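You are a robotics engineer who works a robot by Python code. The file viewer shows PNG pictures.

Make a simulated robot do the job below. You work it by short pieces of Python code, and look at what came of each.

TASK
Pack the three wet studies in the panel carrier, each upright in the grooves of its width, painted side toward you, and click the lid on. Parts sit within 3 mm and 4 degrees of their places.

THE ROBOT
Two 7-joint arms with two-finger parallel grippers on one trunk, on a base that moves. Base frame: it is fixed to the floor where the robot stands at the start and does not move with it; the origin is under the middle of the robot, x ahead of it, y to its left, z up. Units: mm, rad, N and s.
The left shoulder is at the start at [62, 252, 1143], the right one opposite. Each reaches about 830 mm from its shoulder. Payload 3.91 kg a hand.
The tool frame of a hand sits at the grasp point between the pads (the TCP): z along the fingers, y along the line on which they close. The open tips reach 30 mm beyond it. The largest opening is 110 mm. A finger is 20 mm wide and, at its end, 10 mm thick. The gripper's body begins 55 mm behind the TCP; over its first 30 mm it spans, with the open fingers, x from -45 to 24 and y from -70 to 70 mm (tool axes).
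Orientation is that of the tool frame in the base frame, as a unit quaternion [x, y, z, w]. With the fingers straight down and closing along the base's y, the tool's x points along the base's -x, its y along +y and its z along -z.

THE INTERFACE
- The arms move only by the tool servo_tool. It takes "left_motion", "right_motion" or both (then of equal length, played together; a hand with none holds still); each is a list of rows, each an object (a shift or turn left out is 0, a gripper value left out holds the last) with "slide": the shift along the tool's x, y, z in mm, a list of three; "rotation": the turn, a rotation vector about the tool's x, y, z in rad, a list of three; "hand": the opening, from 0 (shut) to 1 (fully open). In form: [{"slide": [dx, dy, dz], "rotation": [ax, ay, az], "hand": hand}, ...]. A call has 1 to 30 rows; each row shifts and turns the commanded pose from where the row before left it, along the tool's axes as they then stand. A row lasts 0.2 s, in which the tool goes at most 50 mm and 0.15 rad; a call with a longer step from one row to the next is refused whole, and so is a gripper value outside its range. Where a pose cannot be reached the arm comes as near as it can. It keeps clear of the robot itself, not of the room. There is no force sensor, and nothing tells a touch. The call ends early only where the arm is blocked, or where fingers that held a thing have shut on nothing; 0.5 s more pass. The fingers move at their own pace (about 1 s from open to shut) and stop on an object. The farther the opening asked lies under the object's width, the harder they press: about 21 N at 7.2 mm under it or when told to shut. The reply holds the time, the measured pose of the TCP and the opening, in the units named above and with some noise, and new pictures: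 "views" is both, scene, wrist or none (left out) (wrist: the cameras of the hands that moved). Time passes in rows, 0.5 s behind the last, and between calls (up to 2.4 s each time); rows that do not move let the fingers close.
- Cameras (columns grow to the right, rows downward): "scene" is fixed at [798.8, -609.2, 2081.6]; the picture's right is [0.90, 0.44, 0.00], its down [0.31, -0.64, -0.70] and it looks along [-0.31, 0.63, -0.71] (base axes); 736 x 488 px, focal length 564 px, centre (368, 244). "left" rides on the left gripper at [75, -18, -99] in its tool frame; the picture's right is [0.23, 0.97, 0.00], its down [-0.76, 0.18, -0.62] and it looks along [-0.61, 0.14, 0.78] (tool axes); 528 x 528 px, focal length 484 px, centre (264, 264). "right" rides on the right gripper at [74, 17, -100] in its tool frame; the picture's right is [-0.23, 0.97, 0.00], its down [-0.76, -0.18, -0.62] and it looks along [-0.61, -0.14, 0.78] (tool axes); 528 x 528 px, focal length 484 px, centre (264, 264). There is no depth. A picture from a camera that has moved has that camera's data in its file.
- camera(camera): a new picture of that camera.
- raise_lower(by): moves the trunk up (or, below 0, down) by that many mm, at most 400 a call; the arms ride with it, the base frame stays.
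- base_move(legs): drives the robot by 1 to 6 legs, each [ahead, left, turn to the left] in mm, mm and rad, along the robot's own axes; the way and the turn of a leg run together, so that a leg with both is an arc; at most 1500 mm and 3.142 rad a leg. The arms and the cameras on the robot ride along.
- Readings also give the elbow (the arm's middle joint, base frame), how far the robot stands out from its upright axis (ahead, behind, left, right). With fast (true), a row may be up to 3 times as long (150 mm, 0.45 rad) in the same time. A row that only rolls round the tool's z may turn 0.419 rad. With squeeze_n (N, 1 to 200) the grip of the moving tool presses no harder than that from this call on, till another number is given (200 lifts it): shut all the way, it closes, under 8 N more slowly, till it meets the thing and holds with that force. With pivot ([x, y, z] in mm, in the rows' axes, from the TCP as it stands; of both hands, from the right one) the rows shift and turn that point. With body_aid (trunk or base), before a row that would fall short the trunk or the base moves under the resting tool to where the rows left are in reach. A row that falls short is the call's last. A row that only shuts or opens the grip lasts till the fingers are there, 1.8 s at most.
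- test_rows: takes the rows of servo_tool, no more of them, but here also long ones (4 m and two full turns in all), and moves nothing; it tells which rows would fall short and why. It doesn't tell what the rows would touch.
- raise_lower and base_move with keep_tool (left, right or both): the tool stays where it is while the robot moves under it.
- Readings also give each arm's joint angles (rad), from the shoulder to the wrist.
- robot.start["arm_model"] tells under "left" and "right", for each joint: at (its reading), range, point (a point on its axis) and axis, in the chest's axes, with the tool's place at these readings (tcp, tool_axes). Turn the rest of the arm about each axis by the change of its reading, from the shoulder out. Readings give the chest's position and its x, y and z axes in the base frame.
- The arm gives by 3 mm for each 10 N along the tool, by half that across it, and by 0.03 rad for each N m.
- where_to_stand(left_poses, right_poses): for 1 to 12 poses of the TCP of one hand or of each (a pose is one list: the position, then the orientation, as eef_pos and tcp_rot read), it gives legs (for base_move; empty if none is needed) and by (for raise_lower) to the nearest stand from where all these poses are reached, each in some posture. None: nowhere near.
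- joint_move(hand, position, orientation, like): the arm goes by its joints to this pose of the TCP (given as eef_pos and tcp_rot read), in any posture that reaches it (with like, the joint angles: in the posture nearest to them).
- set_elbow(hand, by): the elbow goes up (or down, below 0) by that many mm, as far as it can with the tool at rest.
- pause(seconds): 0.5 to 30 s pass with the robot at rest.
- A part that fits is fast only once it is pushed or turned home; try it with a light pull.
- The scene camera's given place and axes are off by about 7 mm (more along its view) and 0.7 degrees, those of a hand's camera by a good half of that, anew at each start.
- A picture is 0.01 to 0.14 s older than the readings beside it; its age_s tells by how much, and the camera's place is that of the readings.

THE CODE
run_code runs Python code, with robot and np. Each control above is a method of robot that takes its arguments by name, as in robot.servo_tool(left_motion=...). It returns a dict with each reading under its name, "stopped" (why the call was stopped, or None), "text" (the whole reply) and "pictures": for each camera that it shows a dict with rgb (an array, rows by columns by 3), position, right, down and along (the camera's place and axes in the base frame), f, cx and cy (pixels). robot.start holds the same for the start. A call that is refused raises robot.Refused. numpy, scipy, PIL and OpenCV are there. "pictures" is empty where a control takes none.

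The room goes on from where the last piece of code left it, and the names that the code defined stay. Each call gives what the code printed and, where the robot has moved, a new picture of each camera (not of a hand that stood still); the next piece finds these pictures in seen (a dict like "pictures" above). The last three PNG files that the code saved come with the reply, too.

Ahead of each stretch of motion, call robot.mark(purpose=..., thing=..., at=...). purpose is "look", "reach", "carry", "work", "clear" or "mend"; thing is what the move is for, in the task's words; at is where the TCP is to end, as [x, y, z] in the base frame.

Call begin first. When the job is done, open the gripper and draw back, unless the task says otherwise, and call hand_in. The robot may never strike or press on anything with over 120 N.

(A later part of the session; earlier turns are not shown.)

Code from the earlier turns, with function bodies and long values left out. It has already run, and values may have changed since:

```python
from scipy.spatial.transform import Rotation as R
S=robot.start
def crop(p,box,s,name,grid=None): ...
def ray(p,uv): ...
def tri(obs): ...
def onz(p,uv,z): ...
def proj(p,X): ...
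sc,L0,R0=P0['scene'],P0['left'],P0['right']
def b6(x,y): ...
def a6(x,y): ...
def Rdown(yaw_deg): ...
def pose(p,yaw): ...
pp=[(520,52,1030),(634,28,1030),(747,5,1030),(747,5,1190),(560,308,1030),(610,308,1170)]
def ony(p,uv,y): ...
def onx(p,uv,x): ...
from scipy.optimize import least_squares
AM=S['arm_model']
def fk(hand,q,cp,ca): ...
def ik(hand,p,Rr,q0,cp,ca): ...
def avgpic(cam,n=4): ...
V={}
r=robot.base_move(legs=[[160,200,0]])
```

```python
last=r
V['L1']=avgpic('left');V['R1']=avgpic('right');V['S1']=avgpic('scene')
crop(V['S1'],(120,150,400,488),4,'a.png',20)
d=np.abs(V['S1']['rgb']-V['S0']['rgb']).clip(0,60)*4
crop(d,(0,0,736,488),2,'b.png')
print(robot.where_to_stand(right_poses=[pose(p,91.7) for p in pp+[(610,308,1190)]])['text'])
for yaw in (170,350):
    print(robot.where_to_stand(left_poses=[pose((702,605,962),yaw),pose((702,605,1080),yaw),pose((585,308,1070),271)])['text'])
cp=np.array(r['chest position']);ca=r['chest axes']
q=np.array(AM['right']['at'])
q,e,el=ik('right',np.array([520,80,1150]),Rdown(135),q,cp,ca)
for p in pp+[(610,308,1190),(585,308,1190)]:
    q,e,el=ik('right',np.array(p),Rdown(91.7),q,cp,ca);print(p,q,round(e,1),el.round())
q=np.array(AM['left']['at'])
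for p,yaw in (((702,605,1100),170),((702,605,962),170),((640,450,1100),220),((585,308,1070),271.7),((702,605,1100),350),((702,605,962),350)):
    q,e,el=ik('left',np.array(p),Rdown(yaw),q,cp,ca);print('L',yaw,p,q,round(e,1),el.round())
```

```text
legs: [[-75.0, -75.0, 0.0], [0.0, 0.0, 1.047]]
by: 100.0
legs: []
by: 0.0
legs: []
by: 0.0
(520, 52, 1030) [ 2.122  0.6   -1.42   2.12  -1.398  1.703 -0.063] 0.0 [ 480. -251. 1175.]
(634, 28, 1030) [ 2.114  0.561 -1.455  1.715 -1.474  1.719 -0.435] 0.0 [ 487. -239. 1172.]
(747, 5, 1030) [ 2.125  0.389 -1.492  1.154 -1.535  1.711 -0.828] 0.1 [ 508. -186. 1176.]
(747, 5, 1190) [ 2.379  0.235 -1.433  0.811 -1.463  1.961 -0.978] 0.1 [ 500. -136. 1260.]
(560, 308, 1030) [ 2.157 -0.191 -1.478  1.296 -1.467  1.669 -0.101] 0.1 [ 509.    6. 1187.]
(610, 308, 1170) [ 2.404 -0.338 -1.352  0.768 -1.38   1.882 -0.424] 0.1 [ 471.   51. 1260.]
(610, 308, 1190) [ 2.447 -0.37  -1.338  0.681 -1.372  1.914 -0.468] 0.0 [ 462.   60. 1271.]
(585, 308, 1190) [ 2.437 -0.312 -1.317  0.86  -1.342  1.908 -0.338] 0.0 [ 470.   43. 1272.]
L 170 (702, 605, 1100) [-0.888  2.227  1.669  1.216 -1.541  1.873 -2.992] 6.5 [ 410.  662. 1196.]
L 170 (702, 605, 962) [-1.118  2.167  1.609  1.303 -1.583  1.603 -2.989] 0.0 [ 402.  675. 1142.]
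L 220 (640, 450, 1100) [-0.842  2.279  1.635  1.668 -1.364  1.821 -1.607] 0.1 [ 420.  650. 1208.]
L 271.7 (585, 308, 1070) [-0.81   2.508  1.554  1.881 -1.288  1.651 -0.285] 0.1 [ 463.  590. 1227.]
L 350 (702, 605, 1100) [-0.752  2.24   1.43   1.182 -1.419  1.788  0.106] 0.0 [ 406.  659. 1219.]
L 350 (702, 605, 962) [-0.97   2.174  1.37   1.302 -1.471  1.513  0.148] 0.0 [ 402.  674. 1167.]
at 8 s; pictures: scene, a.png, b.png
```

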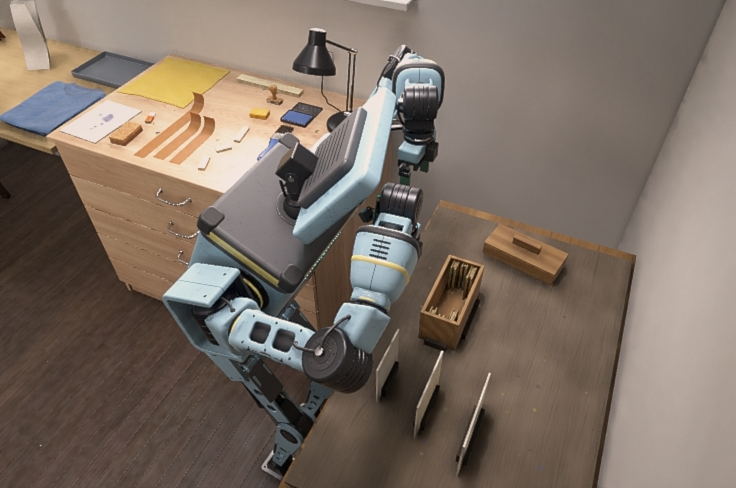

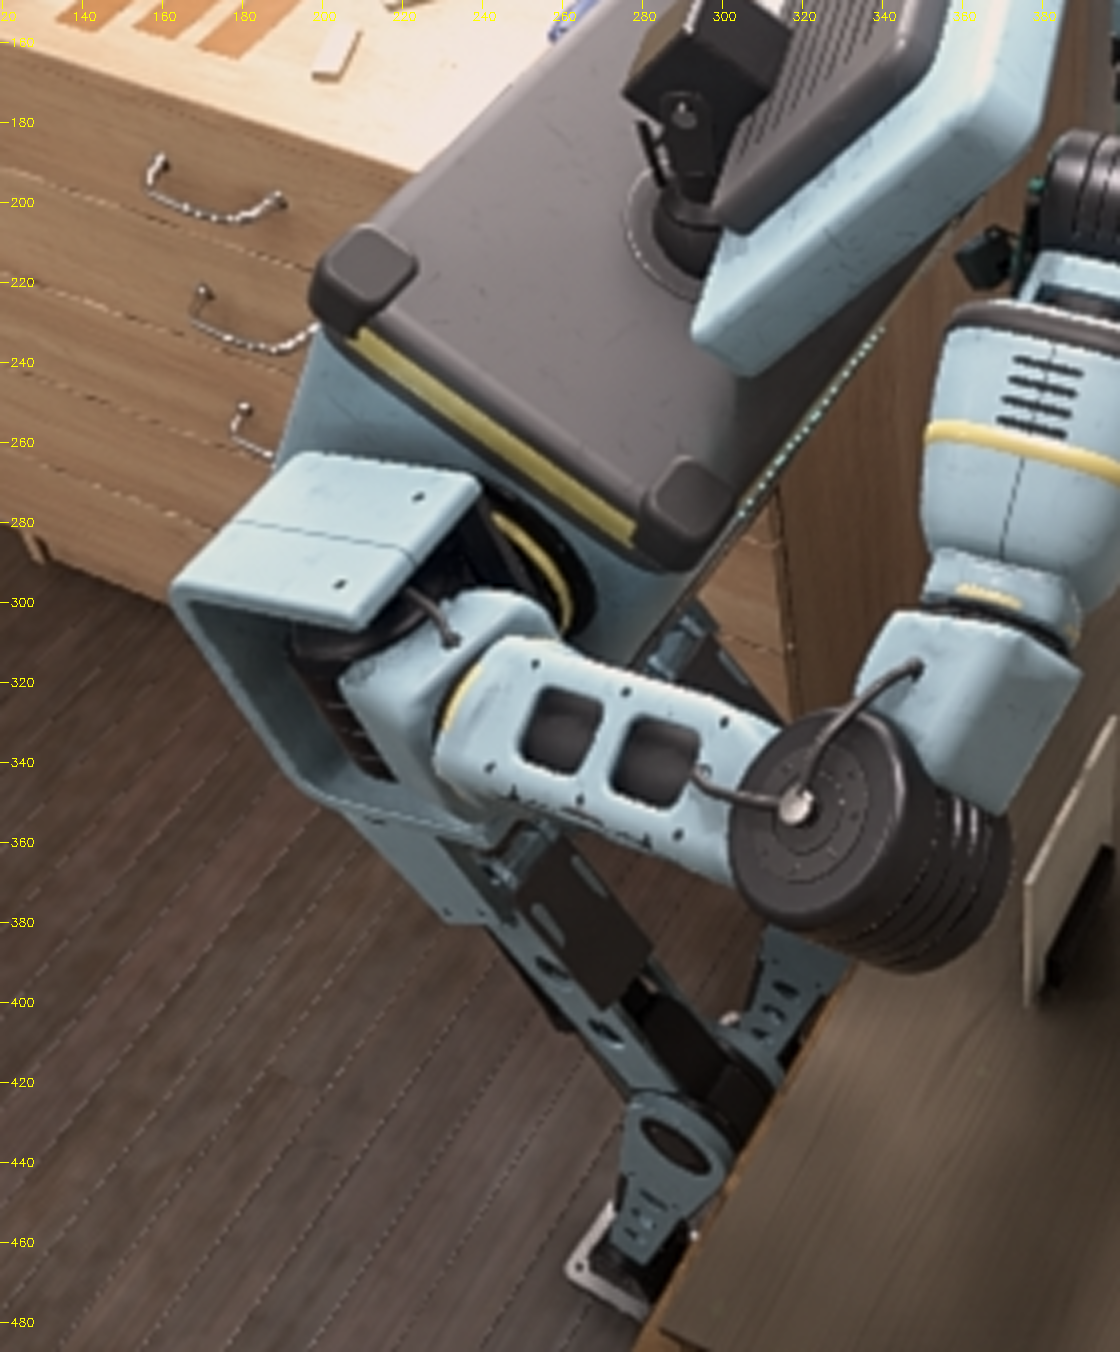

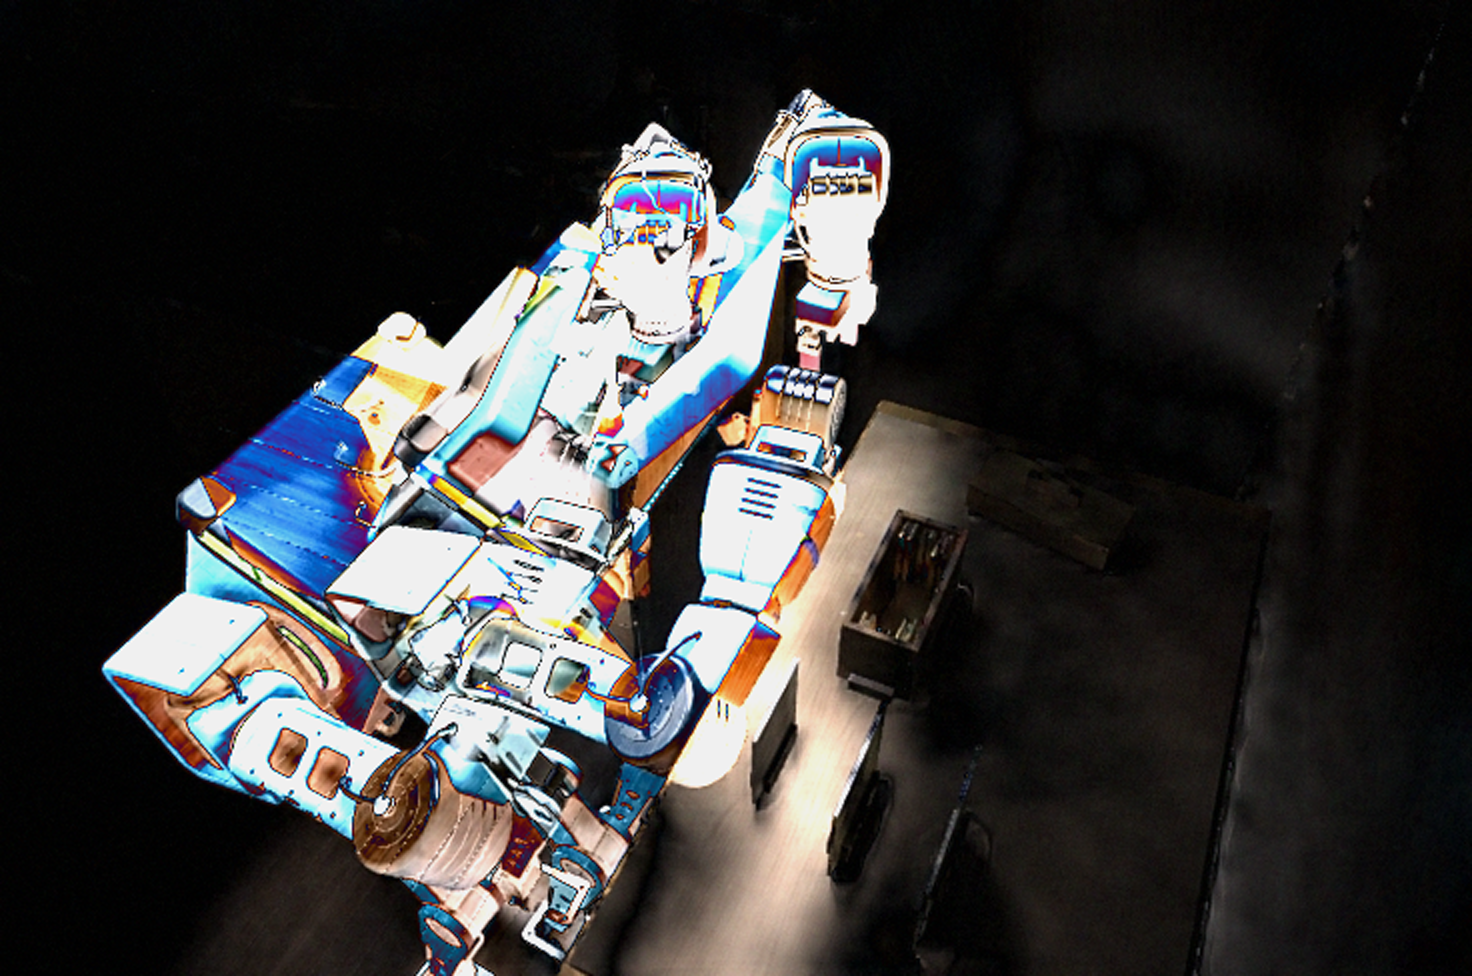

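```python
for p in pp+[(610,308,1190),(585,308,1190),(560,308,1190),(610,308,1150),(610,308,1030),(747,5,1100)]:
    print(p,robot.where_to_stand(right_poses=[pose(p,91.7)])['text'].replace('\n',' '))
crop(V['R1'],(335,30,475,230),6,'a.png',10)
crop(V['L1'],(170,90,300,260),7,'b.png',10)
crop(V['L1'],(285,180,455,360),6,'c.png',10)
```

```text
(520, 52, 1030) legs: [] by: 0.0
(634, 28, 1030) legs: [] by: 0.0
(747, 5, 1030) legs: [[-75.0, 0.0, 0.0], [0.0, 0.0, 0.524]] by: 0.0
(747, 5, 1190) legs: [[-75.0, 0.0, 0.0], [0.0, 0.0, 1.047]] by: 0.0
(560, 308, 1030) legs: [[-75.0, 0.0, 0.0], [0.0, 0.0, 0.524]] by: 0.0
(610, 308, 1170) legs: [[-75.0, 0.0, 0.0], [0.0, 0.0, 1.047]] by: 0.0
(610, 308, 1190) legs: [[-75.0, 0.0, 0.0], [0.0, 0.0, 1.047]] by: 0.0
(585, 308, 1190) legs: [[-75.0, 0.0, 0.0], [0.0, 0.0, 1.047]] by: 0.0
(560, 308, 1190) legs: [[-75.0, 0.0, 0.0], [0.0, 0.0, 0.524]] by: 0.0
(610, 308, 1150) legs: [[-75.0, 0.0, 0.0], [0.0, 0.0, 1.047]] by: 0.0
(610, 308, 1030) legs: [[-75.0, 0.0, 0.0], [0.0, 0.0, 0.524]] by: 0.0
(747, 5, 1100) legs: [[-75.0, 0.0, 0.0], [0.0, 0.0, 0.524]] by: 0.0
at 8 s; pictures: scene, a.png, b.png, c.png
```

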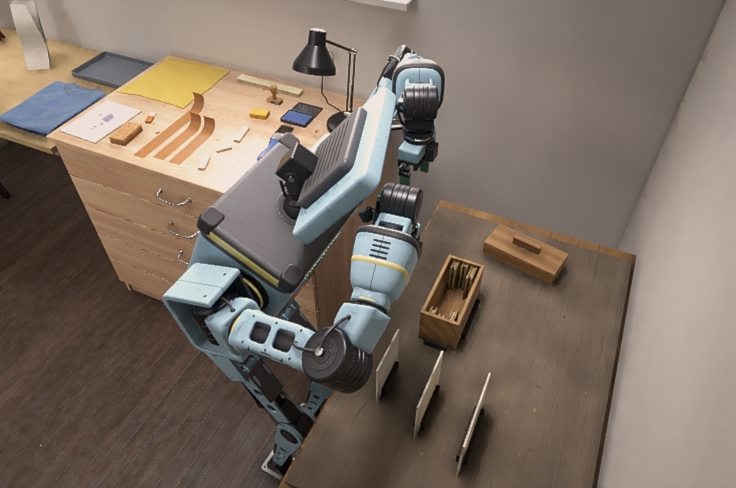

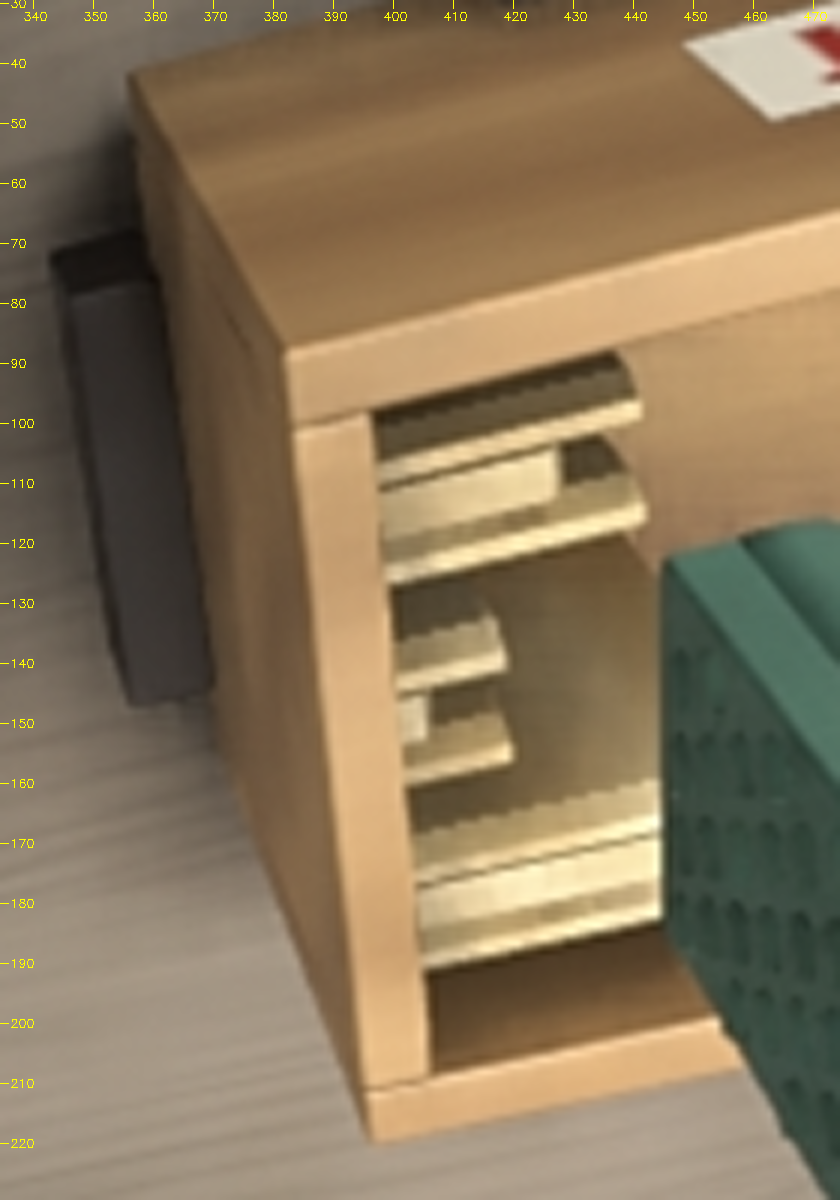

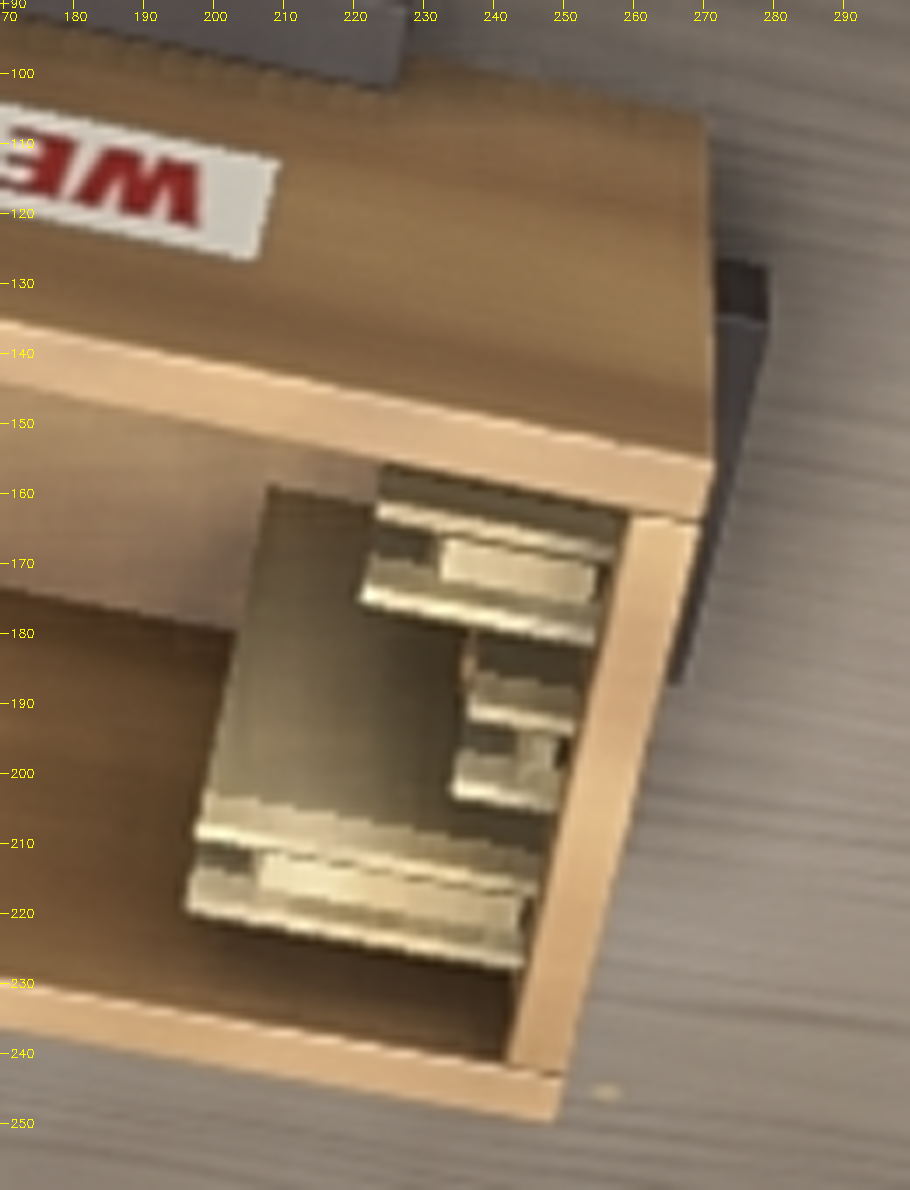

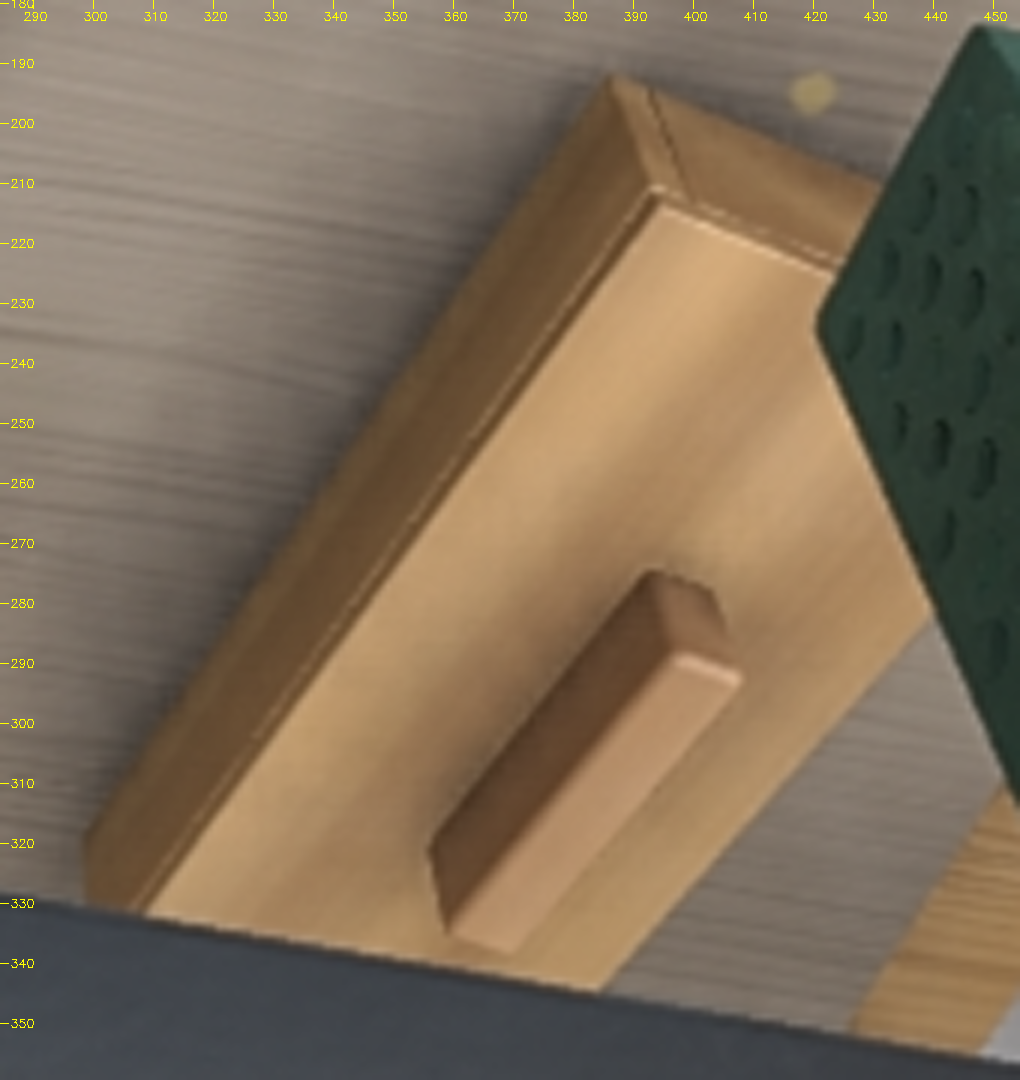

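```python
crop(V['R1'],(20,20,260,170),5,'a.png',10)
crop(V['R1'],(70,160,300,400),5,'b.png',10)
crop(V['L1'],(0,35,170,235),6,'c.png',10)
```

```text
at 8 s; pictures: a.png, b.png, c.png
```

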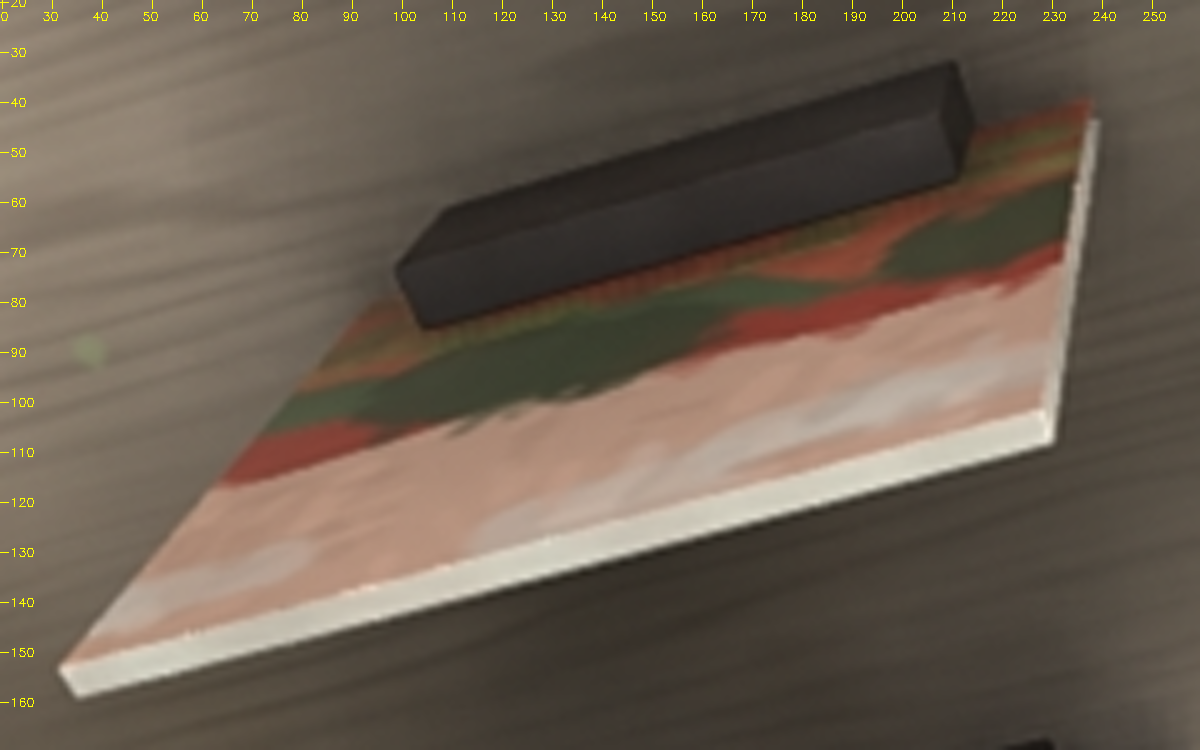

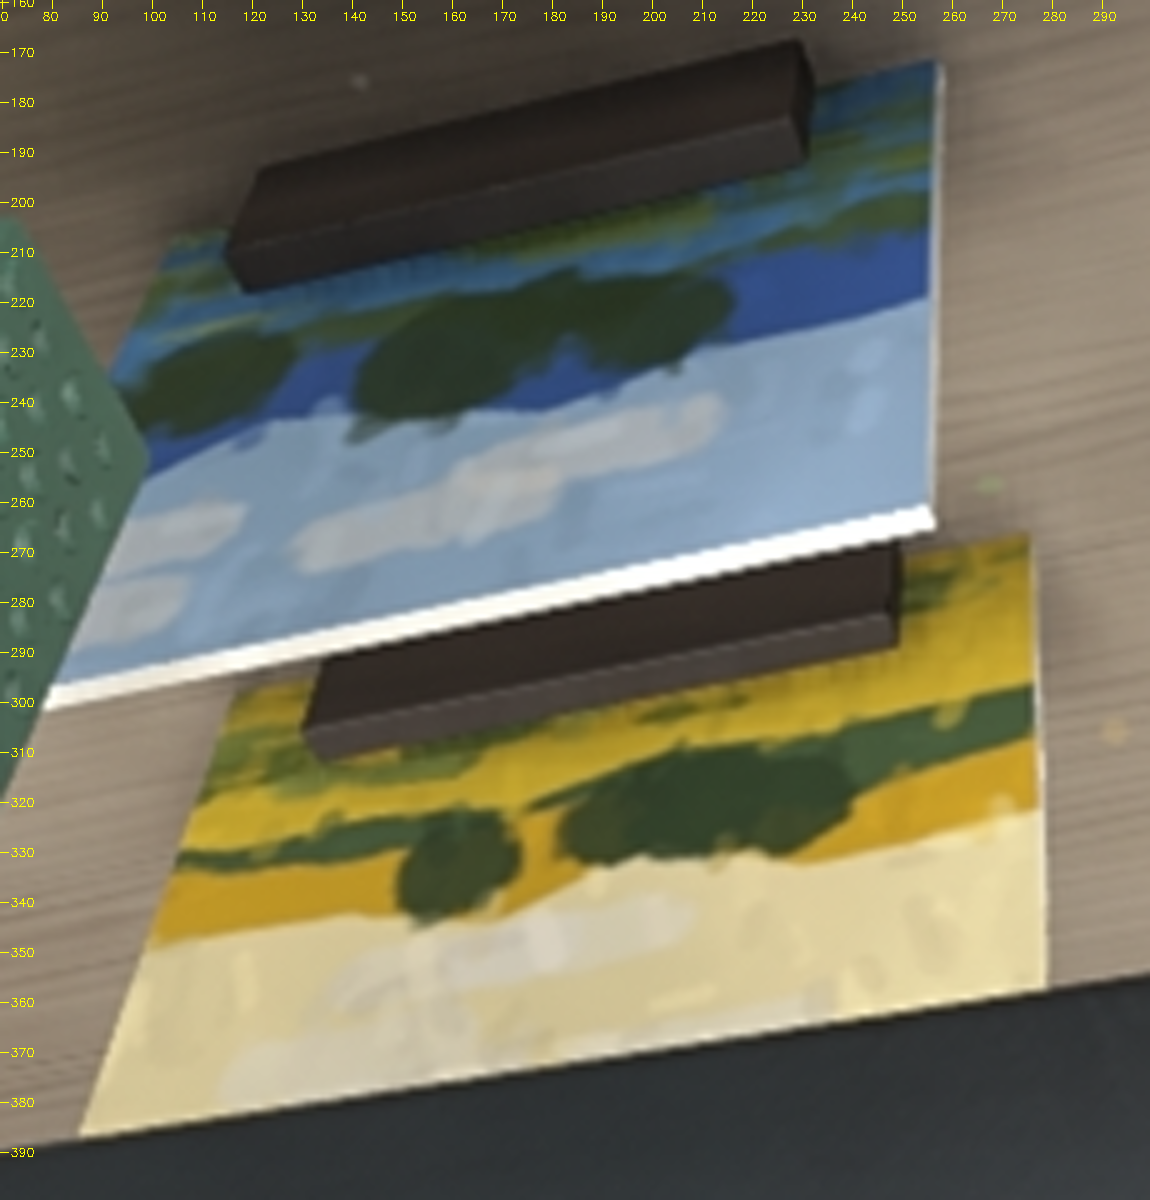

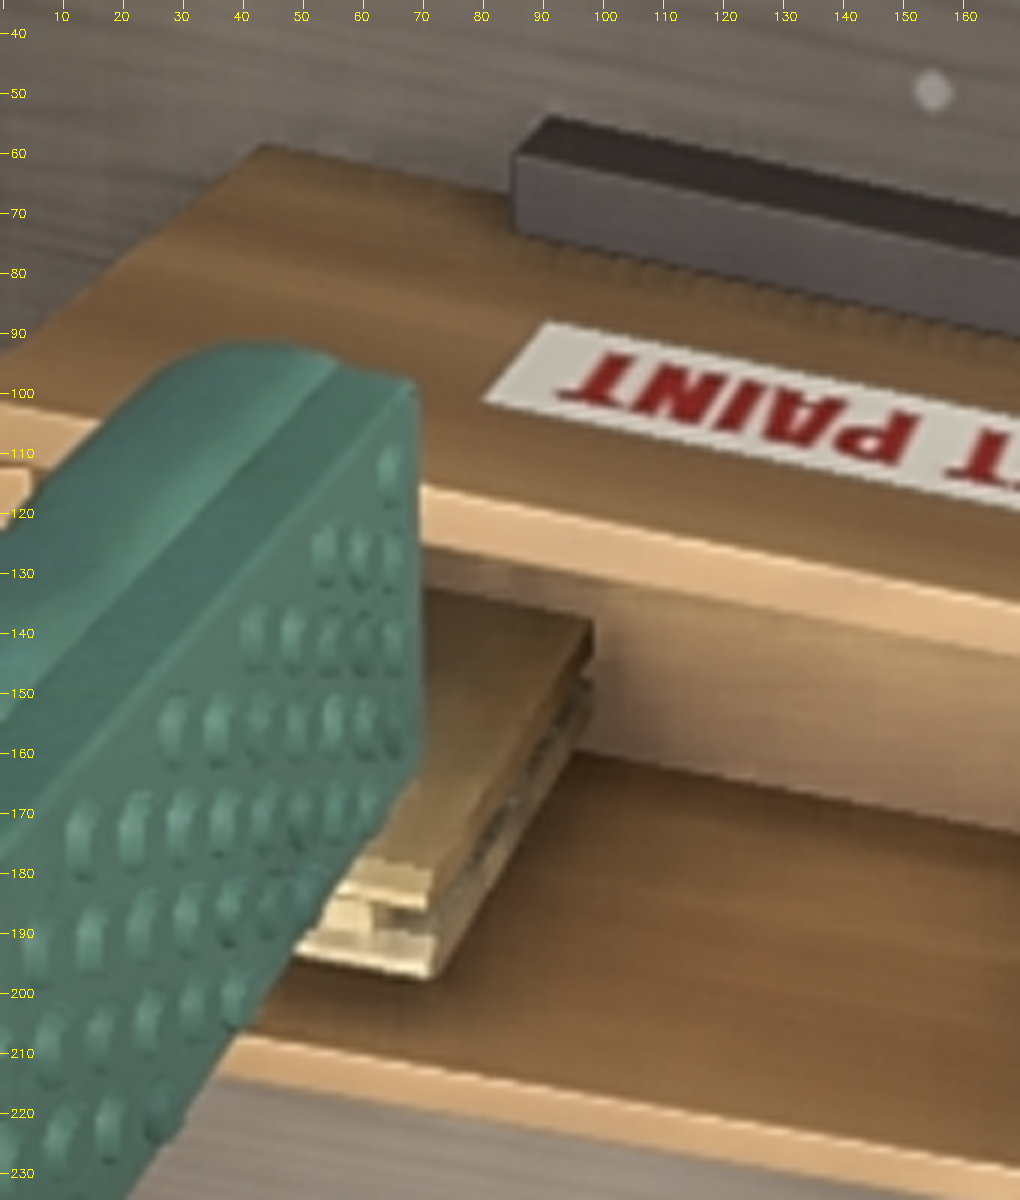

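```python
def Z(x0,y0,s): return lambda x,y:(x0+x/s,y0+y/s)
VC={'L0':'L','L1':'L','R0':'R','R1':'R','S0':'S'}
def camR(p):
    M=np.stack([p['right'],p['down'],p['along']],1);u,s,vt=np.linalg.svd(M);return u@vt
def corr(p,c,v=np.zeros(6)):
    M=camR(p);q=dict(p);q['position']=p['position']+M@(c[:3]+v[:3]);M2=M@R.from_rotvec(c[3:6]+v[3:6]).as_matrix()
    q['right'],q['down'],q['along']=M2.T;q['f']=p['f']*(1+c[6]);return q
par={'zt':890,'cx':585,'cy':308,'cyaw':1.7,'cW':96,'cL':212,'cH':108,'ph':135,'pt':5,
 'p1x':522,'p1y':52,'p1a':1.7,'p1w':120,'p2x':635,'p2y':28,'p2a':1.7,'p2w':150,'p3x':747,'p3y':5,'p3a':1.7,'p3w':180,
 'lx':702,'ly':605,'la':-100,'lW':96,'lL':212,'lH':40,'hW':16,'hL':80,'hH':25,'labw':100,'labz0':45,'labz1':75}
prior={'pt':(5,1)}
def rz(a,v):
    a=np.radians(a);return np.array([np.cos(a)*v[0]-np.sin(a)*v[1],np.sin(a)*v[0]+np.cos(a)*v[1],v[2]])
def Cw(P,x,y,z): return np.array([P['cx'],P['cy'],P['zt']])+rz(P['cyaw'],(x,y,z))
def C(i,j,k): return lambda P:Cw(P,i*P['cW']/2,j*P['cL']/2,k*P['cH'])
def Lab(j,k): return lambda P:Cw(P,-P['cW']/2-.3,j*P['labw']/2,P['labz%d'%k])
def Pn(n,i,j,k): return lambda P:np.array([P[f'p{n}x'],P[f'p{n}y'],P['zt']])+rz(P[f'p{n}a'],(i*P['pt']/2,j*P[f'p{n}w']/2,k*P['ph']))
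def Ld(i,j,k): return lambda P:np.array([P['lx'],P['ly'],P['zt']])+rz(P['la'],(i*P['lW']/2,j*P['lL']/2,k*P['lH']))
def Hd(i,j,k): return lambda P:np.array([P['lx'],P['ly'],P['zt']])+rz(P['la'],(i*P['hW']/2,j*P['hL']/2,P['lH']+k*P['hH']))
def Sp(n,view=None,uv=None):
    if n+'x' not in par:
        X=onz(V[view],uv,890);par[n+'x'],par[n+'y']=X[:2]
    return lambda P:np.array([P[n+'x'],P[n+'y'],P['zt']])
OB=[]
def add(v,f,uv,s=0.5): OB.append((v,f,np.array(uv,float),s))
def spot(n,v,uv,s=.5): add(v,Sp(n,v,uv),uv,s)
z=Z(400,210,6)
add('S0',C(-1,-1,1),z(123,608));add('S0',C(1,-1,1),z(354,692));add('S0',C(-1,1,1),z(296,268));add('S0',C(1,1,1),z(505,331));add('S0',C(-1,-1,0),z(109,765));add('S0',C(1,-1,0),z(328,846),1)
add('S0',Ld(1,-1,1),z(507,191));add('S0',Ld(1,1,1),z(926,391));add('S0',Ld(-1,1,1),z(1010,263));add('S0',Ld(-1,-1,1),z(598,80),1);add('S0',Ld(1,-1,0),z(496,254));add('S0',Ld(1,1,0),z(905,452))
add('S0',Hd(1,-1,1),z(679,163),.8);add('S0',Hd(1,1,1),z(839,234),.8);add('S0',Hd(1,-1,0),z(673,199),.8);add('S0',Hd(1,1,0),z(830,270),.8)
spot('sa','S0',z(96,292));spot('sb','S0',z(180,345));spot('sc','S0',z(127,578));spot('sd','S0',z(511,715));spot('se','S0',z(868,901));spot('sf','S0',z(392,98))
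z=Z(350,310,6)
for n,a,b in ((1,(162,367),(292,115)),(2,(405,589),(555,243)),(3,(682,824),(840,376))):
    add('S0',Pn(n,0,-1,1),z(*a));add('S0',Pn(n,0,1,1),z(*b))
spot('sg','S0',z(917,503));spot('sh','S0',z(944,612));spot('si','S0',z(428,861));spot('sj','S0',z(90,649));spot('sk','S0',z(373,632))
z=Z(170,190,4)
add('L0',C(-1,-1,1),z(94,334));add('L0',C(-1,1,1),z(929,467));add('L0',C(-1,-1,0),z(137,96));add('L0',C(-1,1,0),z(851,220))
add('L0',Lab(-1,0),z(329,224));add('L0',Lab(-1,1),z(324,297));add('L0',Lab(1,0),z(694,287));add('L0',Lab(1,1),z(707,361))
spot('sc','L0',z(504,71));spot('sb','L0',z(1024,77));spot('sa','L0',(459,174.5),1)
z=Z(0,150,6)
add('L0',Pn(1,1,1,1),z(565,656));add('L0',Pn(1,-1,1,0),z(763,182));add('L0',Pn(2,-1,1,0),z(668,648))
z=Z(280,130,4)
add('R0',Pn(1,1,-1,1),z(265,580));add('R0',Pn(1,-1,-1,1),z(261,561));add('R0',Pn(1,-1,-1,0),z(188,200));add('R0',Pn(2,-1,-1,0),z(93,595));spot('si','R0',z(18,690),1)
z=Z(335,30,6)
add('R1',C(-1,-1,1),z(285,349));add('R1',C(1,-1,1),z(372,1144));add('R1',C(-1,-1,0),z(128,75));add('R1',Lab(-1,0),z(682,43));add('R1',Lab(-1,1),z(773,122))
z=Z(20,20,5)
add('R1',Pn(1,-1,-1,1),z(58,668));add('R1',Pn(1,1,-1,1),z(77,698));add('R1',Pn(1,-1,1,1),z(1043,407));add('R1',Pn(1,1,1,1),z(1054,442));add('R1',Pn(1,-1,1,0),z(1089,98));add('R1',Pn(1,-1,-1,0),z(365,305),1);spot('sj','R1',z(89,352))
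z=Z(70,160,5)
add('R1',Pn(2,-1,1,1),z(928,504));add('R1',Pn(2,1,1,1),z(936,527));add('R1',Pn(2,-1,1,0),z(938,59));add('R1',Pn(2,-1,-1,0),z(172,236),1);add('R1',Pn(3,-1,1,0),z(1030,533));add('R1',Pn(3,-1,-1,0),z(236,692));spot('sk','R1',z(360,82));spot('sg','R1',(329.3,334.5),1);spot('se','R1',(454,307.5),1)
z=Z(170,90,7)
add('L1',C(-1,1,1),z(714,461));add('L1',C(1,1,1),z(555,1122));add('L1',C(-1,1,0),z(707,117));add('L1',Lab(1,0),z(280,160));add('L1',Lab(1,1),z(257,260))
z=Z(0,35,6)
add('L1',C(-1,-1,0),z(262,142));add('L1',Lab(-1,0),z(546,320));add('L1',Lab(-1,1),z(482,401));spot('sc','L1',z(932,90));spot('sb','L1',(317.3,52.5),1);spot('sf','L1',(503.3,138),1)
z=Z(285,180,6)
add('L1',Ld(1,-1,0),z(611,71));add('L1',Ld(1,-1,1),z(660,203));add('L1',Ld(1,1,0),z(82,842));add('L1',Hd(1,-1,1),z(678,652));add('L1',Hd(-1,-1,1),z(744,677));add('L1',Hd(1,1,1),z(447,934));add('L1',Hd(-1,1,1),z(511,955));add('L1',Hd(1,-1,0),z(649,567));add('L1',Hd(1,1,0),z(427,850))
CAM={k:np.zeros(7) for k in 'LRS'};VN={}
CS={'L':np.r_[[2.5]*3,[.0045]*3,.002],'R':np.r_[[2.5]*3,[.0045]*3,.002],'S':np.r_[5,5,10,[.008]*3,.002]}
EXTRA=[]
def solve(verbose=True):
    global par
    keys=list(par);views=list(VC)
    x0=np.r_[[par[k] for k in keys],np.concatenate([CAM[k]/CS[k] for k in 'LRS']),np.zeros(6*len(views))]
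    vs=np.r_[[.3]*3,[.001]*3];n=len(keys)
    def un(x):
        P=dict(zip(keys,x[:n]));c={k:x[n+7*i:n+7*i+7]*CS[k] for i,k in enumerate('LRS')};vv={v:x[n+21+6*i:n+27+6*i]*vs for i,v in enumerate(views)};return P,c,vv
    def f(x):
        P,c,vv=un(x);Q={v:corr(V[v],c[VC[v]],vv[v]) for v in views}
        return np.concatenate([(proj(Q[v],fn(P))-uv)/s for v,fn,uv,s in OB]+[x[n:]]+[[(P[k]-m)/s for k,(m,s) in prior.items()]]+[e(P,c,Q) for e in EXTRA])
    rr=least_squares(f,x0,loss='soft_l1',f_scale=2);P,c,vv=un(rr.x);par=P;CAM.update(c);VN.update(vv)
    sd=np.sqrt(np.diag(np.linalg.pinv(rr.jac.T@rr.jac)))
    if verbose:
        print(' '.join(f'{k}={P[k]:.2f}±{sd[i]:.1f}' for i,k in enumerate(keys) if k[0]!='s'))
        for k in c: print(k,c[k][:3],np.degrees(c[k][3:6]),c[k][6])
        e=rr.fun[:2*len(OB)].reshape(-1,2);print('rms',np.sqrt((e**2).mean()))
        for i,(o,ee) in enumerate(zip(OB,e)):
            if np.abs(ee).max()>2.5: print(i,o[0],o[2],ee*o[3])
def cv(v): return corr(V[v],CAM[VC.get(v,v[0])],VN.get(v,np.zeros(6)))
solve()
# fingers
def toolcam(p,rd,hand):
    Rt=R.from_quat(rd[hand+'_tcp_rot']).as_matrix();q=dict(p);q['position']=Rt.T@(p['position']-np.array(rd[hand+'_eef_pos']))
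    for k in ('right','down','along'): q[k]=Rt.T@p[k]
    return q
for v,rd,h in (('R0',S,'right'),('R1',last,'right'),('L0',S,'left'),('L1',last,'left')):
    t=toolcam(V[v],rd,h);print(v,t['position'],t['right'],t['down'],t['along'])
    t=toolcam(cv(v),rd,h);print(proj(t,[(10,-55,30),(-10,-55,30),(10,55,30),(-10,55,30)]).ravel())
```

```text
zt=917.36±2.6 cx=569.75±2.5 cy=300.15±2.1 cyaw=1.53±0.2 cW=94.31±0.5 cL=206.46±0.7 cH=102.18±0.6 ph=127.61±0.7 pt=4.21±0.2 p1x=507.10±2.4 p1y=51.57±2.1 p1a=1.44±0.2 p1w=118.81±0.4 p2x=616.13±2.5 p2y=24.66±2.2 p2a=1.30±0.3 p2w=148.30±0.7 p3x=725.27±2.6 p3y=2.70±2.3 p3a=1.30±0.3 p3w=176.86±0.9 lx=689.84±2.8 ly=570.26±2.6 la=-100.27±0.3 lW=93.97±1.1 lL=207.93±1.1 lH=45.69±0.9 hW=13.85±0.5 hL=77.72±0.6 hH=23.66±0.7 labw=98.90±0.4 labz0=44.97±0.6 labz1=75.39±0.6
L [-3.422  5.371  2.666] [-0.036  0.127 -0.177] 0.0008918080335377972
R [ 0.124 -3.523 -1.007] [ 0.069 -0.235  0.083] -0.0005835578832446432
S [-6.97  -9.351 19.376] [ 0.096 -0.124  0.567] -0.0001832989142252804
rms 3.3690869729985686
28 S0 [502.833 393.833] [ 2.404 -0.092]
71 R1 [329.3 334.5] [ -1.117 -44.911]
R0 [ 73.167  16.746 -99.9  ] [-0.229  0.973 -0.001] [-0.76  -0.18  -0.625] [-0.608 -0.143  0.781]
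[ 88.693 210.99  115.489 259.89  450.319 133.433 450.279 194.08 ]
R1 [  70.168   16.24  -100.8  ] [-0.23   0.973  0.001] [-0.761 -0.179 -0.623] [-0.606 -0.144  0.782]
[ 86.954 202.862 114.015 252.786 451.273 123.791 451.21  185.784]
L0 [ 74.966 -17.501 -97.45 ] [0.226 0.974 0.002] [-0.76   0.177 -0.625] [-0.61   0.139  0.78 ]
[ 88.983 106.277  88.457 170.945 461.066 188.228 432.003 240.291]
L1 [ 75.568 -17.698 -98.149] [0.225 0.974 0.004] [-0.76   0.178 -0.625] [-0.609  0.138  0.781]
[ 89.696 108.403  88.969 172.58  459.687 190.516 430.801 242.213]
at 8 s; pictures: none, as the robot has not moved
```

```python
for i in range(4):
    p=robot.camera(camera='right')['pictures']['right'];print(p['position'],p['along']*1000,p['right']*1000,p['age_s'])
print(V['R1']['position'],V['R0']['position'],V['R1']['position']-V['R0']['position'])
print(V['L1']['position'],V['L0']['position'],V['L1']['position']-V['L0']['position'])
print({k:p['position'] for k,p in seen.items()})
print([a for a in dir(robot) if not a.startswith('_')])
im=np.concatenate([V['R0']['rgb'][170:290,20:140],V['R0']['rgb'][95:215,408:528]],1)
im2=np.concatenate([V['L0']['rgb'][70:190,0:120],V['L0']['rgb'][160:280,400:520]],1)
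crop(np.concatenate([im,im2],0),(0,0,240,240),5,'a.png')
```

```text
[ 421.   150.7 1303.8] [ 606.7 -142.4 -782.1] [227.6 973.8  -0.8] 0.08
[ 421.   150.7 1303.8] [ 606.7 -142.4 -782.1] [227.6 973.8  -0.8] 0.08
[ 421.   150.7 1303.8] [ 606.7 -142.4 -782.1] [227.6 973.8  -0.8] 0.08
[ 421.   150.7 1303.8] [ 606.7 -142.4 -782.1] [227.6 973.8  -0.8] 0.08
[ 421.   150.7 1303.8] [ 291.1  -13.9 1304.2] [129.9 164.6  -0.4]
[ 351.   359.8 1364.4] [ 222.8  195.3 1364.6] [128.2 164.5  -0.2]
{'scene': array([ 798.8, -609.2, 2081.6]), 'right': array([ 421. ,  150.7, 1303.8]), 'left': array([ 351. ,  359.8, 1364.4])}
['Refused', 'start']
at 8 s; pictures: a.png
```

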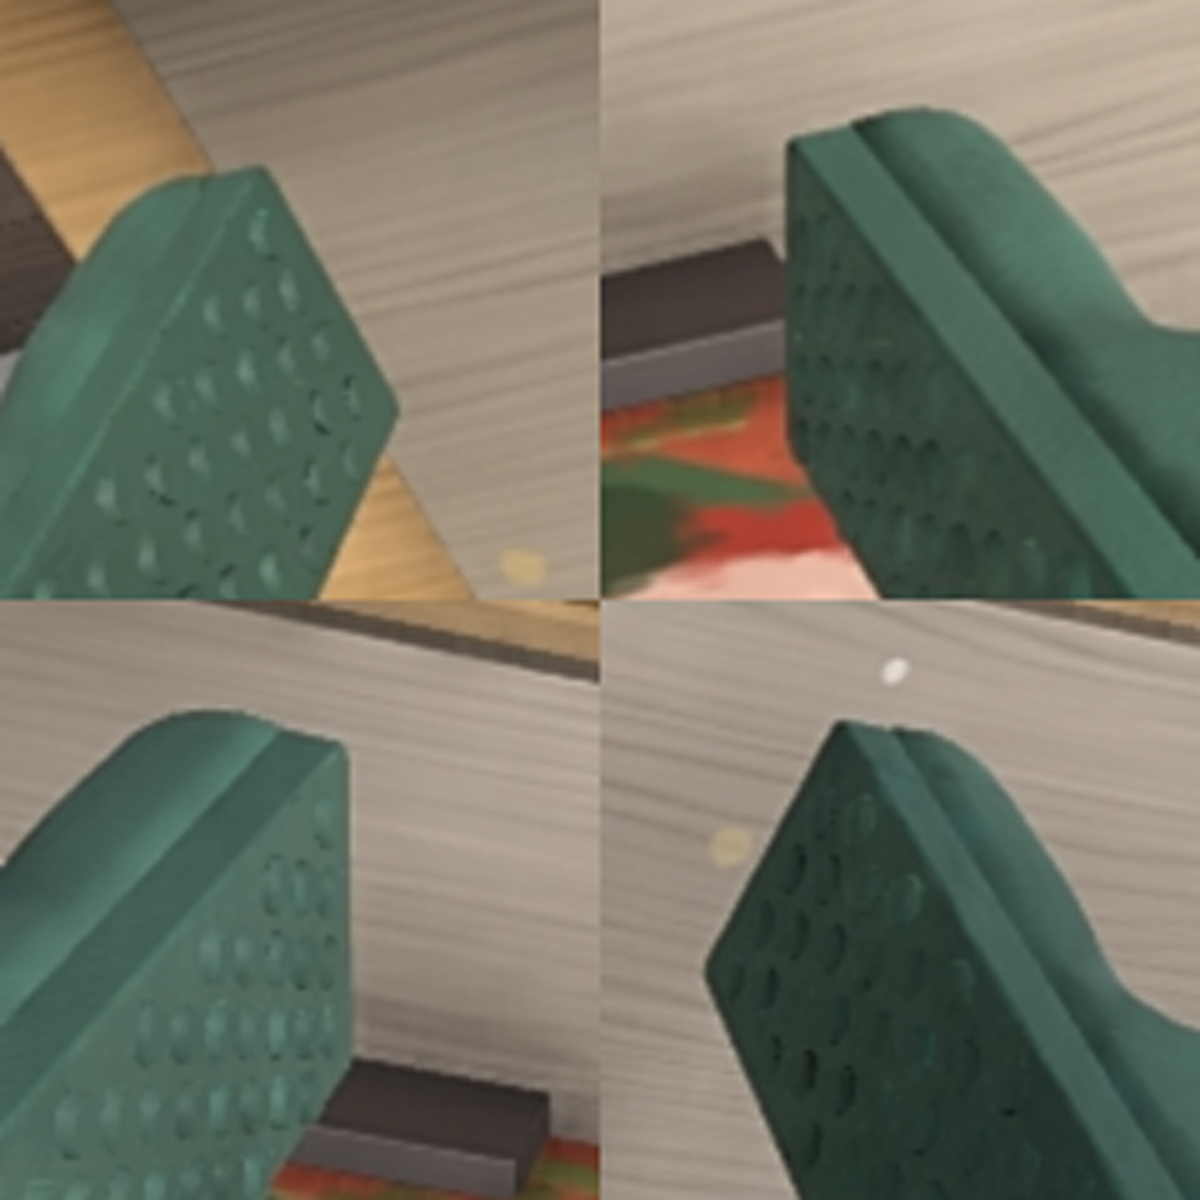

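```python
def ortho(M): u,s,vt=np.linalg.svd(M);return u@vt
MT={'R':(np.array([74.3,17.4,-99.6]),ortho(np.array([[-.229,.9735,0],[-.760,-.179,-.6245],[-.608,-.143,.781]]).T)),
    'L':(np.array([74.5,-17.5,-99.4]),ortho(np.array([[.229,.9735,0],[-.760,.179,-.6245],[-.608,.143,.781]]).T))}
HN={'R':'right','L':'left'}
def mkcam(h,pos=np.zeros(3),Rm=np.eye(3)):
    t,M=MT[h];M=Rm@M;return dict(position=pos+Rm@t,right=M[:,0],down=M[:,1],along=M[:,2],f=483.8,cx=264.,cy=264.)
def reg(name,rd,p=None,show=True):
    h=name[0]
    if p is None: p=robot.camera(camera=HN[h])['pictures'][HN[h]]
    t,M=MT[h];Ra=R.from_matrix(camR(p)@M.T);pa=p['position']-Ra.apply(t)
    Rb=R.from_quat(rd[HN[h]+'_tcp_rot']);pb=np.array(rd[HN[h]+'_eef_pos'])
    pc,Rc,_=fk(HN[h],rd[HN[h]+'_joint angles'],np.array(rd['chest position']),rd['chest axes'])
    Rm=R.concatenate([Ra,Rb]).mean();pm=(pa+pb)/2
    if show: print(name,'tcp',pm,'pic-read',pa-pb,(Ra*Rb.inv()).as_rotvec()*1000,'fk-mean',pc-pm,(R.from_matrix(Rc)*Rm.inv()).as_rotvec()*1000)
    q=mkcam(h,pm,Rm.as_matrix());q.update(rgb=p['rgb'],raw=p,tp=pm,tR=Rm,rd={a:b for a,b in rd.items() if a!='pictures'});V[name]=q;VC[name]=h
for v,rd in (('R0',S),('R1',last),('L0',S),('L1',last)): reg(v,rd,V[v])
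par.update(fw=10,fo=55,fz=30);prior.update(fw=(10,.5),fo=(55,.3),fz=(30,.5))
FO={'R':np.array([(20+262/5,170+164/5),(20+401/5,170+410/5),(408+186/5,95+141/5),(408+188/5,95+443/5)]),
    'L':np.array([(348/5,70+143/5),(353/5,70+452/5),(400+240/5,160+118/5),(400+103/5,160+369/5)])}
def fing(P,c,Q):
    X=np.array([(P['fw'],-P['fo'],P['fz']),(-P['fw'],-P['fo'],P['fz']),(P['fw'],P['fo'],P['fz']),(-P['fw'],P['fo'],P['fz'])])
    return np.concatenate([((proj(corr(mkcam(h),c[h]),X)-FO[h])/.7).ravel() for h in 'RL'])
EXTRA[:]=[fing]
OB.pop(71);spot('sh','R1',(329.3,334.5),1);spot('sg','R1',(382,321.5),3)
OB.pop();OB.pop()
VS={}
def solve(verbose=True):
    global par
    keys=list(par);views=list(VC)
    vs={v:VS.get(v,np.r_[[.8]*3,[.0015]*3]) for v in views};n=len(keys)
    x0=np.r_[[par[k] for k in keys],np.concatenate([CAM[k]/CS[k] for k in 'LRS']),np.concatenate([VN.get(v,np.zeros(6))/vs[v] for v in views])]
    def un(x):
        P=dict(zip(keys,x[:n]));c={k:x[n+7*i:n+7*i+7]*CS[k] for i,k in enumerate('LRS')};vv={v:x[n+21+6*i:n+27+6*i]*vs[v] for i,v in enumerate(views)};return P,c,vv
    def f(x):
        P,c,vv=un(x);Q={v:corr(V[v],c[VC[v]],vv[v]) for v in views}
        return np.concatenate([(proj(Q[v],fn(P))-uv)/s for v,fn,uv,s in OB]+[x[n:]]+[[(P[k]-m)/s for k,(m,s) in prior.items()]]+[e(P,c,Q) for e in EXTRA])
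    rr=least_squares(f,x0,loss='soft_l1',f_scale=2,max_nfev=30);P,c,vv=un(rr.x);par=P;CAM.update(c);VN.update(vv)
    sd=np.sqrt(np.diag(np.linalg.pinv(rr.jac.T@rr.jac)))
    if verbose:
        print(' '.join(f'{k}={P[k]:.2f}±{sd[i]:.1f}' for i,k in enumerate(keys) if k[0]!='s'))
        for k in c: print(k,c[k][:3],np.degrees(c[k][3:6]),round(c[k][6],4))
        for v in views[-8:]: print(' ',v,camR(V[v])@vv[v][:3],vv[v][3:]*1000)
        e=rr.fun[:2*len(OB)].reshape(-1,2);print('rms',np.sqrt((e**2).mean()),'cost',rr.cost)
        for i,(o,ee) in enumerate(zip(OB,e)):
            if np.abs(ee).max()>2.5: print(i,o[0],o[2],ee*o[3])
solve();print(fing(par,CAM,None))
```

```text
R0 tcp [ 364.881  -30.807 1204.457] pic-read [ 1.162 -0.615  0.314] [ 0.58  -0.326 -0.288] fk-mean [-0.55   0.519 -0.303] [ 1.004  0.586 -3.26 ]
R1 tcp [ 493.166  133.985 1203.531] pic-read [ 3.931 -1.229  1.062] [-0.43   1.958 -0.473] fk-mean [-0.859  0.183 -0.638] [ 0.678  0.337 -2.18 ]
L0 tcp [ 297.369  212.859 1266.061] pic-read [-0.263 -0.482 -1.879] [-2.095 -1.433 -3.645] fk-mean [0.798 0.671 0.68 ] [ 0.861 -1.419  0.011]
L1 tcp [ 425.857  377.357 1265.484] pic-read [-0.887 -0.885 -1.232] [-3.911 -1.141 -3.948] fk-mean [ 0.098  0.619 -0.141] [ 0.942 -0.67   1.152]
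zt=912.83±2.0 cx=574.37±1.2 cy=304.86±0.8 cyaw=1.74±0.1 cW=95.02±0.5 cL=208.22±0.8 cH=102.95±0.7 ph=128.71±0.8 pt=4.19±0.2 p1x=512.09±1.0 p1y=53.97±0.7 p1a=1.67±0.2 p1w=119.63±0.6 p2x=621.93±1.4 p2y=27.30±0.9 p2a=1.42±0.3 p2w=149.27±0.9 p3x=731.97±1.8 p3y=5.68±1.2 p3a=1.46±0.3 p3w=178.11±1.1 lx=694.32±1.8 ly=577.45±1.9 la=-100.07±0.2 lW=94.77±1.1 lL=209.43±1.3 lH=45.94±0.9 hW=13.96±0.6 hL=78.31±0.7 hH=23.83±0.7 labw=99.73±0.5 labz0=45.29±0.6 labz1=75.93±0.7 fw=9.52±0.1 fo=55.29±0.3 fz=29.92±0.5
L [0.576 5.992 4.909] [-0.07   0.049 -0.298] 0.0018
R [2.663 0.22  3.652] [ 0.142 -0.098 -0.053] -0.0009
S [-0.999 -7.032 14.296] [ 0.136 -0.184  0.4  ] -0.0002
  L0 [ 0.147 -1.076  0.363] [-0.931 -1.098  0.883]
  L1 [ 0.906  0.387 -0.374] [ 0.753  0.813 -1.777]
  R0 [-0.542 -0.355 -0.401] [ 0.687 -0.749 -0.271]
  R1 [-0.328  0.808  0.291] [0.013 0.537 0.094]
  S0 [-0.093  0.13   0.051] [ 0.083 -0.111  0.226]
rms 0.602800901950432 cost 46.343801927059545
[ 0.554  0.518 -0.37  -0.449  0.088  0.095 -0.276  0.063  0.352 -0.867 -0.117  0.797 -0.145 -0.05   0.148  0.106]
at 8 s; pictures: none, as the robot has not moved
```

```python
from scipy.spatial.transform import Slerp
CMD={'right':[V['R1']['tp'].copy(),V['R1']['tR'],1.0],'left':[V['L1']['tp'].copy(),V['L1']['tR'],1.0]}
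def torows(hand,poses,hands=None):
    p,Rr,_=CMD[hand];rows=[]
    for i,(q,Q) in enumerate(poses):
        row={'slide':Rr.inv().apply(np.array(q,float)-p).tolist(),'rotation':(Rr.inv()*Q).as_rotvec().tolist()}
        if hands is not None and hands[i] is not None: row['hand']=float(hands[i])
        rows.append(row);p,Rr=np.array(q,float),Q
    return rows
def test(hand,poses): print(robot.test_rows(**{hand+'_motion':torows(hand,poses)})['text'])
RP=Rdown(91.7)
test('right',[(p,RP) for p in [(512,54,1116),(512,54,1051),(512,54,1170),(600,305,1170),(600,305,1059),(600,305,1110),(732,6,1110),(732,6,1051),(732,6,1199),(574,305,1199),(574,305,1059),(574,305,1110),(622,27,1110),(622,27,1051),(622,27,1199),(548,305,1199),(548,305,1059)]])
test('left',[((440,500,1260),Rdown(172)),((694,577,1080),Rdown(170)),((694,577,992),Rdown(170)),((694,577,1150),Rdown(190)),((574,305,1150),Rdown(271.7)),((574,305,1090),Rdown(271.7))])
```

```text
right hand would fall short: row 4, 5, 6, 10, 11, 12, 16, 17 (row 4: the arm would meet the robot's body; short by 31.0 mm and 0.0 rad; another posture of the arm reaches the last pose; with body_aid the robot looks for a place from which the rows are in reach)
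every row is in reach
at 8 s; pictures: scene
```

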